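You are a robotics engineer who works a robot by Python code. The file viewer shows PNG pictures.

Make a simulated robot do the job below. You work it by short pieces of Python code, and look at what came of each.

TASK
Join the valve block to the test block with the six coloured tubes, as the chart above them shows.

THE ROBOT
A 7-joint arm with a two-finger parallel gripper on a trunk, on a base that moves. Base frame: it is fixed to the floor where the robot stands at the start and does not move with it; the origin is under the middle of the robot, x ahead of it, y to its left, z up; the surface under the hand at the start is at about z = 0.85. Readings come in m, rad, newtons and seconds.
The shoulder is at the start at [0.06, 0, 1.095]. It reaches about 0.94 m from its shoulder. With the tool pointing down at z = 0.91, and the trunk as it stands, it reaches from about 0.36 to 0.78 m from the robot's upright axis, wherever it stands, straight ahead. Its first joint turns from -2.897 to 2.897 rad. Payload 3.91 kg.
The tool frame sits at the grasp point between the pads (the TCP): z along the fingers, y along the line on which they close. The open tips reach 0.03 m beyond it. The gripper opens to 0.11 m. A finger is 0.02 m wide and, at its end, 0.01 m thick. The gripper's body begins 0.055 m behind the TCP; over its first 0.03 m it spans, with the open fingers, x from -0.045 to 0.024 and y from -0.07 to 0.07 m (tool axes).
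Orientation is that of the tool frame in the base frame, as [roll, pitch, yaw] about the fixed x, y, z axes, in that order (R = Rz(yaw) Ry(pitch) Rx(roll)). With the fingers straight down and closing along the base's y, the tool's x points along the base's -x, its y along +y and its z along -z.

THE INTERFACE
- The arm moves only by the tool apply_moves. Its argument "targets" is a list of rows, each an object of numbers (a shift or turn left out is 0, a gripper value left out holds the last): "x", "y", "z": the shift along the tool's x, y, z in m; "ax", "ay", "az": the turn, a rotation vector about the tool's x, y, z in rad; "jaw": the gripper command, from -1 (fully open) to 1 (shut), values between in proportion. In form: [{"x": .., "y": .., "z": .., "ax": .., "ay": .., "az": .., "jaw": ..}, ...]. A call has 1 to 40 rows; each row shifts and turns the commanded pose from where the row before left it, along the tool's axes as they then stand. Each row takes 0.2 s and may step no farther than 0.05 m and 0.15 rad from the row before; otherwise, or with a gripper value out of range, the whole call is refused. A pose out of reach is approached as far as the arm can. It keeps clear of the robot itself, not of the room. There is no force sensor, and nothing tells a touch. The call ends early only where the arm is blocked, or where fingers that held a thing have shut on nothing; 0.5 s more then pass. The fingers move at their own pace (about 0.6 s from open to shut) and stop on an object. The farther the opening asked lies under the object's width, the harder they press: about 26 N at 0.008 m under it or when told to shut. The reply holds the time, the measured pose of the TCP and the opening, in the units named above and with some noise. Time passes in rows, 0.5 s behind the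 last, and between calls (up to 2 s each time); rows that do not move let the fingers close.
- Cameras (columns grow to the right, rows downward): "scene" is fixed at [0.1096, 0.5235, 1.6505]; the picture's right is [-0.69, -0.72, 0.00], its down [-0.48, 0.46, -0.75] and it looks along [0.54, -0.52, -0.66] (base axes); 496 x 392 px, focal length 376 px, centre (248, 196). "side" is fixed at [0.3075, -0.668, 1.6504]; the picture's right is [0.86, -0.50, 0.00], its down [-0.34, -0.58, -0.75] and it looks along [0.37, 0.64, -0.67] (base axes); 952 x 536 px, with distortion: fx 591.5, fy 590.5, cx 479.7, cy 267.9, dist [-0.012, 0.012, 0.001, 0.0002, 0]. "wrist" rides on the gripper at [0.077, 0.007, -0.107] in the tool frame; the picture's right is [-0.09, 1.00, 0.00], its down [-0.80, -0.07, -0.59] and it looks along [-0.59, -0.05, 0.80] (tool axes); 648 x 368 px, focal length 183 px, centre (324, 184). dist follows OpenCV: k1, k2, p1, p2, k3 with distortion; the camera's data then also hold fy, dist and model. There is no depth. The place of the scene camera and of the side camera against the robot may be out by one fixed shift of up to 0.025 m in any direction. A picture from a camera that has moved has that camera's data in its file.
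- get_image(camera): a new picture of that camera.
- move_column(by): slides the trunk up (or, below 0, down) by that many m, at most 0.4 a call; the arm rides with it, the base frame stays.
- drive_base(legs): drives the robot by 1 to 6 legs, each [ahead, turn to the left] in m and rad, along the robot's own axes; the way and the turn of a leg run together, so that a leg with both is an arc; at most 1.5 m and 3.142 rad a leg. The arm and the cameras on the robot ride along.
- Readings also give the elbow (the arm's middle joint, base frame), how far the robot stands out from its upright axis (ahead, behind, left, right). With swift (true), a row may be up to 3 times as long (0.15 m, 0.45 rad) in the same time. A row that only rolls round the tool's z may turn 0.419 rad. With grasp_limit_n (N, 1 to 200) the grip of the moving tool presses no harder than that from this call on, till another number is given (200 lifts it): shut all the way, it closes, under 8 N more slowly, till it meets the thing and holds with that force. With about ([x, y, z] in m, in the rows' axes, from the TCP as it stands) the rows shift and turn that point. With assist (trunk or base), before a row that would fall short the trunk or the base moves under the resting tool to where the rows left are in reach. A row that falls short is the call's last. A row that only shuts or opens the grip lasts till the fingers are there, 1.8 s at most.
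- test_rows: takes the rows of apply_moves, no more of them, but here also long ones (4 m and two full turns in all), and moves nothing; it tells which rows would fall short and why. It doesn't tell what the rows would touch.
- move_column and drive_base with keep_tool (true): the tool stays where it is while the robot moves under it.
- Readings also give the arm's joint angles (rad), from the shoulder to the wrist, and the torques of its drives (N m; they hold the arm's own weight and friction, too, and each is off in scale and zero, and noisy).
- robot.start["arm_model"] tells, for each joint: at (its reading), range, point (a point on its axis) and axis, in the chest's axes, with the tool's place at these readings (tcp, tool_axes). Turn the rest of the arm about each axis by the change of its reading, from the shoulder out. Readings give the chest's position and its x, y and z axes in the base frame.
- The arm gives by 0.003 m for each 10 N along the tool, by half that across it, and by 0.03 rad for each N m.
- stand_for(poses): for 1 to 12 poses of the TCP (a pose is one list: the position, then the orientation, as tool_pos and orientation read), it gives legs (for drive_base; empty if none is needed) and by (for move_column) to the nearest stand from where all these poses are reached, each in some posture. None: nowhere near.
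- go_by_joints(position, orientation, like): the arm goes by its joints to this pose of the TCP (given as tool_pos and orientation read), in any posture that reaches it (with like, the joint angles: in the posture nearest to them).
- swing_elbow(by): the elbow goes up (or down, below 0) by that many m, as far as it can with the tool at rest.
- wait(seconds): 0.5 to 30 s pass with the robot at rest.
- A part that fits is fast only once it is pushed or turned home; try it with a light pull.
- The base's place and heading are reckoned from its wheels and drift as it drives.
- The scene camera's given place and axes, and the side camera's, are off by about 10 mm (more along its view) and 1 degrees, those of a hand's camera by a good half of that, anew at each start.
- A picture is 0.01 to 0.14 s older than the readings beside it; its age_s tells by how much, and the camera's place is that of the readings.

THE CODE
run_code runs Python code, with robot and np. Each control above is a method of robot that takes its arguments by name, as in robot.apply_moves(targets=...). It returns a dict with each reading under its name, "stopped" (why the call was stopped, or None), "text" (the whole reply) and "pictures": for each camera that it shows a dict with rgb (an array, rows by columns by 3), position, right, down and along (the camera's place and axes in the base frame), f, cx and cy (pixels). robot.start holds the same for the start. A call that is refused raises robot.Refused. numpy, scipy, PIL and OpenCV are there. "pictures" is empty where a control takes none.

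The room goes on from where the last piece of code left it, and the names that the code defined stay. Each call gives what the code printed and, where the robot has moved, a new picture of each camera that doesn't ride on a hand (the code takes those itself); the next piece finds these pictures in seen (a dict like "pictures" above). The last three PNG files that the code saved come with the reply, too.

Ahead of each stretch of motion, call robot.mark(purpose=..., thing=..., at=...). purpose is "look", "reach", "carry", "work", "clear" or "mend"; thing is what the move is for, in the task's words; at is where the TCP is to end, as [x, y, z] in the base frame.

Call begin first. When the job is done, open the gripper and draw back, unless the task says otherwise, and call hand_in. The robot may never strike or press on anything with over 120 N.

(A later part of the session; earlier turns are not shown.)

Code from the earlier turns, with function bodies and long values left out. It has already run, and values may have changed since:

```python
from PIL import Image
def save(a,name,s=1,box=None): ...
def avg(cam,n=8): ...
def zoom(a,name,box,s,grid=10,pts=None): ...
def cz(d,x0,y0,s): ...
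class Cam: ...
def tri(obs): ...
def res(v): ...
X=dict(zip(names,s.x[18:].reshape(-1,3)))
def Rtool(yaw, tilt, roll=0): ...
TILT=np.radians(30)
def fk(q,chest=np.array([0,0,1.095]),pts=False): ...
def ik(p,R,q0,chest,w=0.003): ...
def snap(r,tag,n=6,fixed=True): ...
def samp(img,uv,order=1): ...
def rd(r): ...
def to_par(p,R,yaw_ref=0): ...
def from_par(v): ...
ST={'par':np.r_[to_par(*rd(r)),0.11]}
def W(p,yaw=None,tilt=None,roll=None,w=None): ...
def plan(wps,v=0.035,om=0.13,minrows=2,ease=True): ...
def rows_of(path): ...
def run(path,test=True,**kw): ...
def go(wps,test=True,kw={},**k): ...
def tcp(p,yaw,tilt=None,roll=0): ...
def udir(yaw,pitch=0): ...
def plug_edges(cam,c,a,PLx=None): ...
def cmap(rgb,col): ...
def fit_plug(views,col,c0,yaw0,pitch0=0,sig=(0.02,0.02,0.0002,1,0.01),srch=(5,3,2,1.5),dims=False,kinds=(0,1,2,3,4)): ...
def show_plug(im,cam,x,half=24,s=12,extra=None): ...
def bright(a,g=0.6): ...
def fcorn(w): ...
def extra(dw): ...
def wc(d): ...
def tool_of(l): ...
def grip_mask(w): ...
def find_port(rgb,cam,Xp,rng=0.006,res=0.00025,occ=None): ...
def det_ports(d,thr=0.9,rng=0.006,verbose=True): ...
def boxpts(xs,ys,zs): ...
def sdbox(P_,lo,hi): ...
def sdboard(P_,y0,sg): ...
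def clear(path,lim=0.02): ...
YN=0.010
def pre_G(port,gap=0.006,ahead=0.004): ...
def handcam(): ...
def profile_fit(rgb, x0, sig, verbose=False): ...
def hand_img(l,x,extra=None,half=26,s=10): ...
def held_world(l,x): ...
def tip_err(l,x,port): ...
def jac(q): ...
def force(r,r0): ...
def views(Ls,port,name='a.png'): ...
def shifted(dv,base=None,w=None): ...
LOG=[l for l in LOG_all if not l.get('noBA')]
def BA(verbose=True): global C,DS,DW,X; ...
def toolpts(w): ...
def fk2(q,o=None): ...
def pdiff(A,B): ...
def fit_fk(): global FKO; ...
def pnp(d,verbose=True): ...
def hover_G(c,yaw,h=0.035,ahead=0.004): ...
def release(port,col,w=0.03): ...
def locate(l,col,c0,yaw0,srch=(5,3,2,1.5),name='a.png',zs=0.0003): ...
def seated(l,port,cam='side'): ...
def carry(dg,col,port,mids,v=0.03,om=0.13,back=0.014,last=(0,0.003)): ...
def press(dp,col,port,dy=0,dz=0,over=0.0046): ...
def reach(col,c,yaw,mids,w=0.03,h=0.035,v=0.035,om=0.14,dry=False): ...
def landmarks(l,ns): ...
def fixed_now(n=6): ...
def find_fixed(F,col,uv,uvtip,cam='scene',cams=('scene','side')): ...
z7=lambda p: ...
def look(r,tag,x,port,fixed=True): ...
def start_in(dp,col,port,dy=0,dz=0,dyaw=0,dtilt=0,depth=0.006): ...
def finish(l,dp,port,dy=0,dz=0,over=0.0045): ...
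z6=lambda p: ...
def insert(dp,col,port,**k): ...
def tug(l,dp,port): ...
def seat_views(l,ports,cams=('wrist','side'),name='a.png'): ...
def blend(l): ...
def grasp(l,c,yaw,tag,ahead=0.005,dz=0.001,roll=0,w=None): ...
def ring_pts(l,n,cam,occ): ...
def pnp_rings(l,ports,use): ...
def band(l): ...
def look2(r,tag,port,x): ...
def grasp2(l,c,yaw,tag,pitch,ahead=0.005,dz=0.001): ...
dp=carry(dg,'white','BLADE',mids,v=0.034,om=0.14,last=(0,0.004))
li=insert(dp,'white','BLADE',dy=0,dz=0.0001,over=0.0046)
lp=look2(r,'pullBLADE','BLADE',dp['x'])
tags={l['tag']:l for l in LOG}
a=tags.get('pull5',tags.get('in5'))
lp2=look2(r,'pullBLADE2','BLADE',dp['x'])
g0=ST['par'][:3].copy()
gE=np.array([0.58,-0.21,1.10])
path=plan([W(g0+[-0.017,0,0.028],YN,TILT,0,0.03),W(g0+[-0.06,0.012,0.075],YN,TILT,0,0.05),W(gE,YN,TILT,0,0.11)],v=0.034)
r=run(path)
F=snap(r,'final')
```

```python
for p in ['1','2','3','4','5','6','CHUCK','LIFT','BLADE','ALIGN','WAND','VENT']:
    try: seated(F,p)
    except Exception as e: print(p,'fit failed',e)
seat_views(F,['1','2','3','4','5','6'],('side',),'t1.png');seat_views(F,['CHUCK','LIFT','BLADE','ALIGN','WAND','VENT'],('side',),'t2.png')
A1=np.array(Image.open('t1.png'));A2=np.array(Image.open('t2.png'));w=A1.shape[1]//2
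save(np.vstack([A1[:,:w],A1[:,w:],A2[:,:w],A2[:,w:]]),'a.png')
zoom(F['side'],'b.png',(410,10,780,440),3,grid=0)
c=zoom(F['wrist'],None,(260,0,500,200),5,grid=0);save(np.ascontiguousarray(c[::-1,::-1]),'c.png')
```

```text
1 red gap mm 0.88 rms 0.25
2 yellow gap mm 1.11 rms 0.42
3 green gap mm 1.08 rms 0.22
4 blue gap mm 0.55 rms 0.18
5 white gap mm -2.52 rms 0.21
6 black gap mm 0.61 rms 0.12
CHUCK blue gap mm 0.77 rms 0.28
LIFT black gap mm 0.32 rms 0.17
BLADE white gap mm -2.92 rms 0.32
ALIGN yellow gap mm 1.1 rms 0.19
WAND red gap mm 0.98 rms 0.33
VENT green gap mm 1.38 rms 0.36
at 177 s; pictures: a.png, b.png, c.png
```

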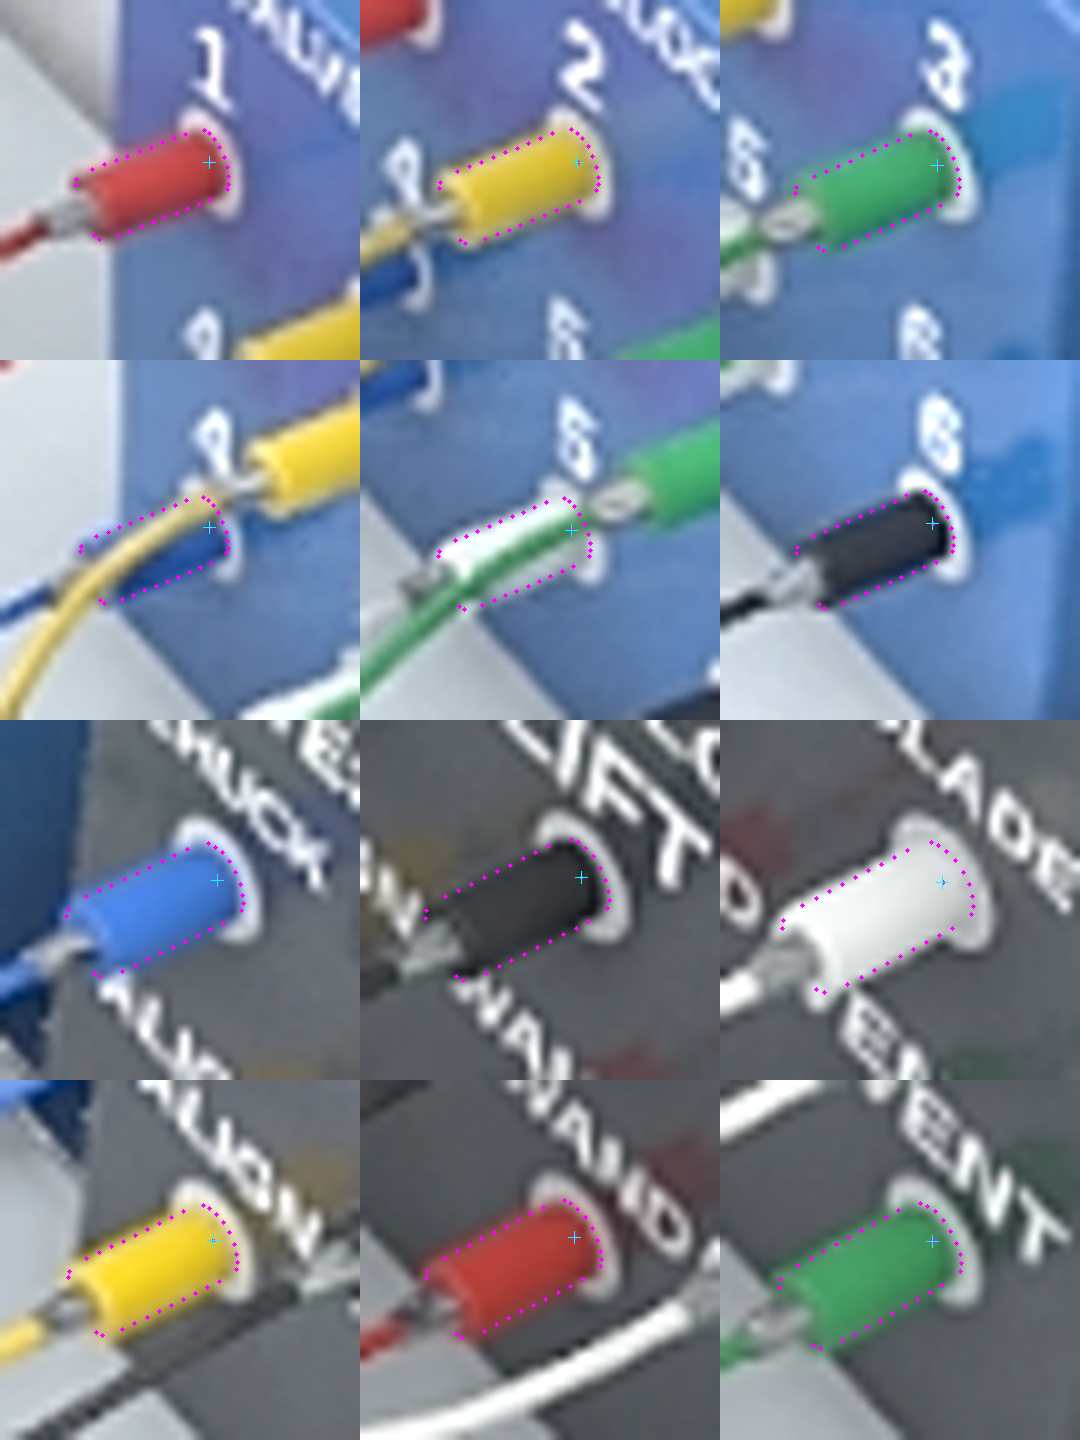

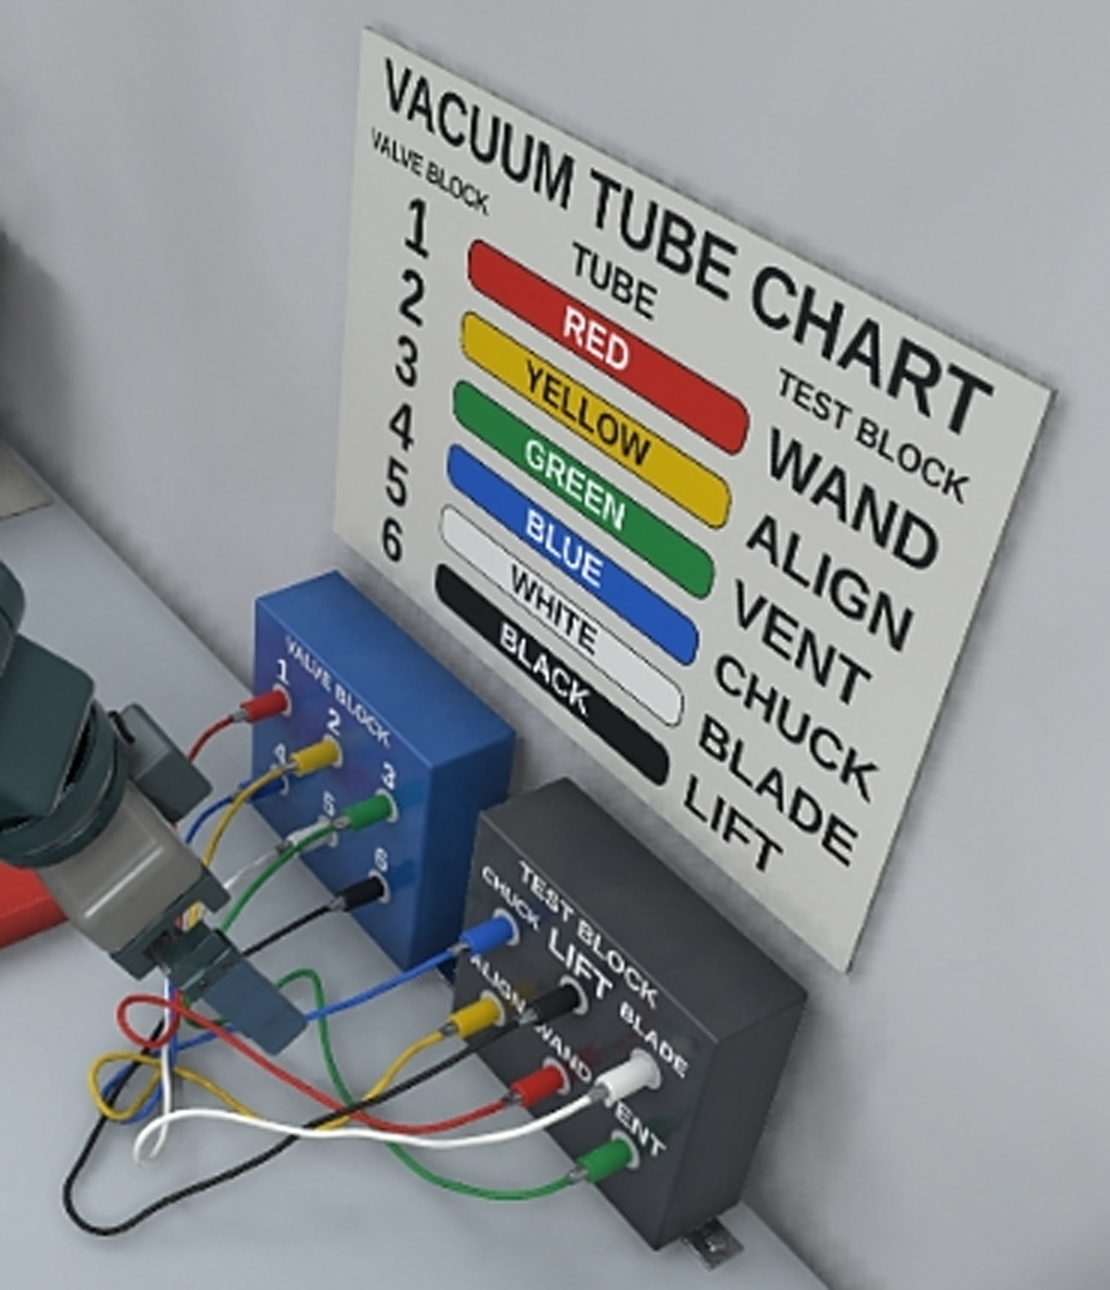

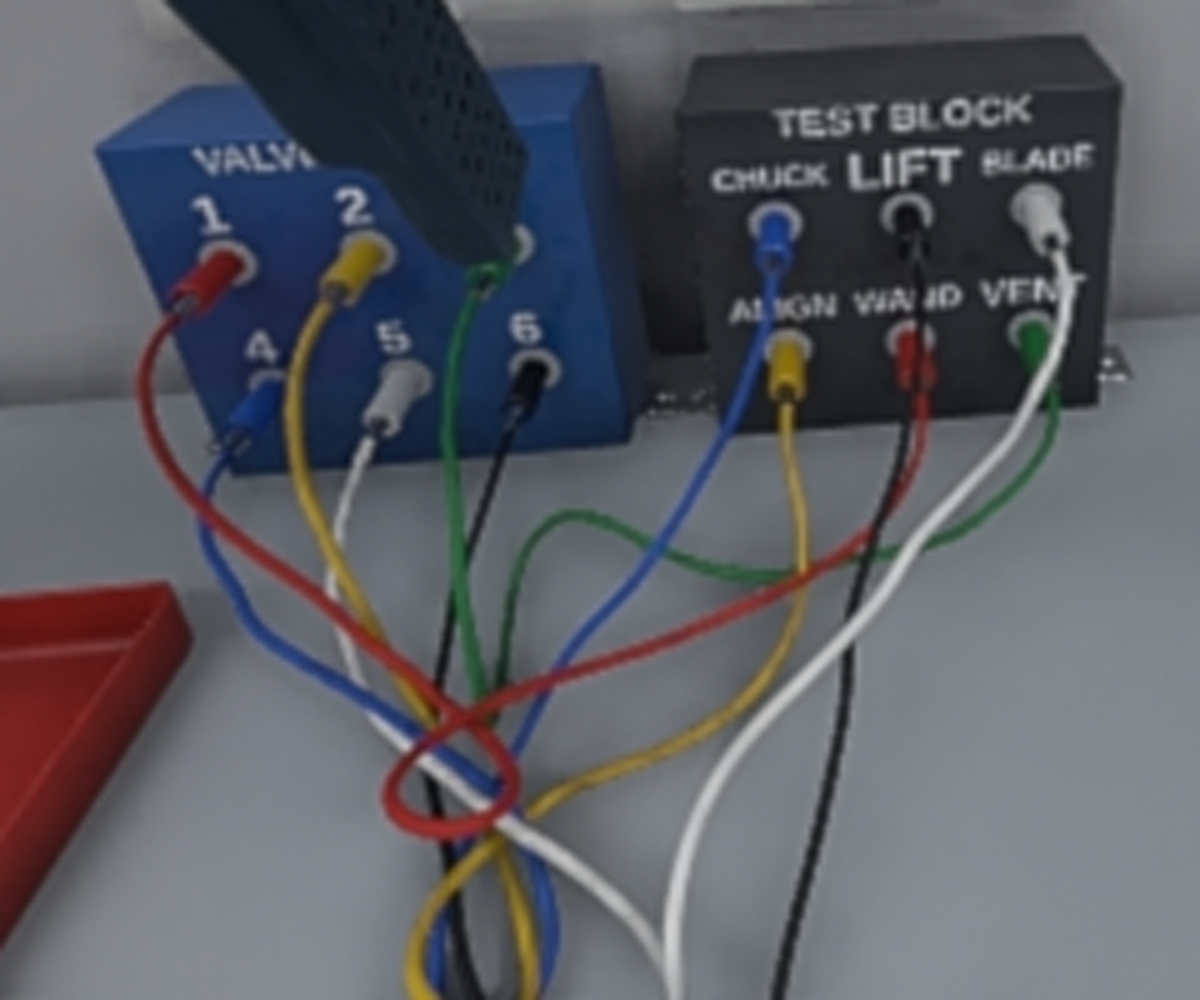

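Request:
hand_in()

```text
Handed in.
```

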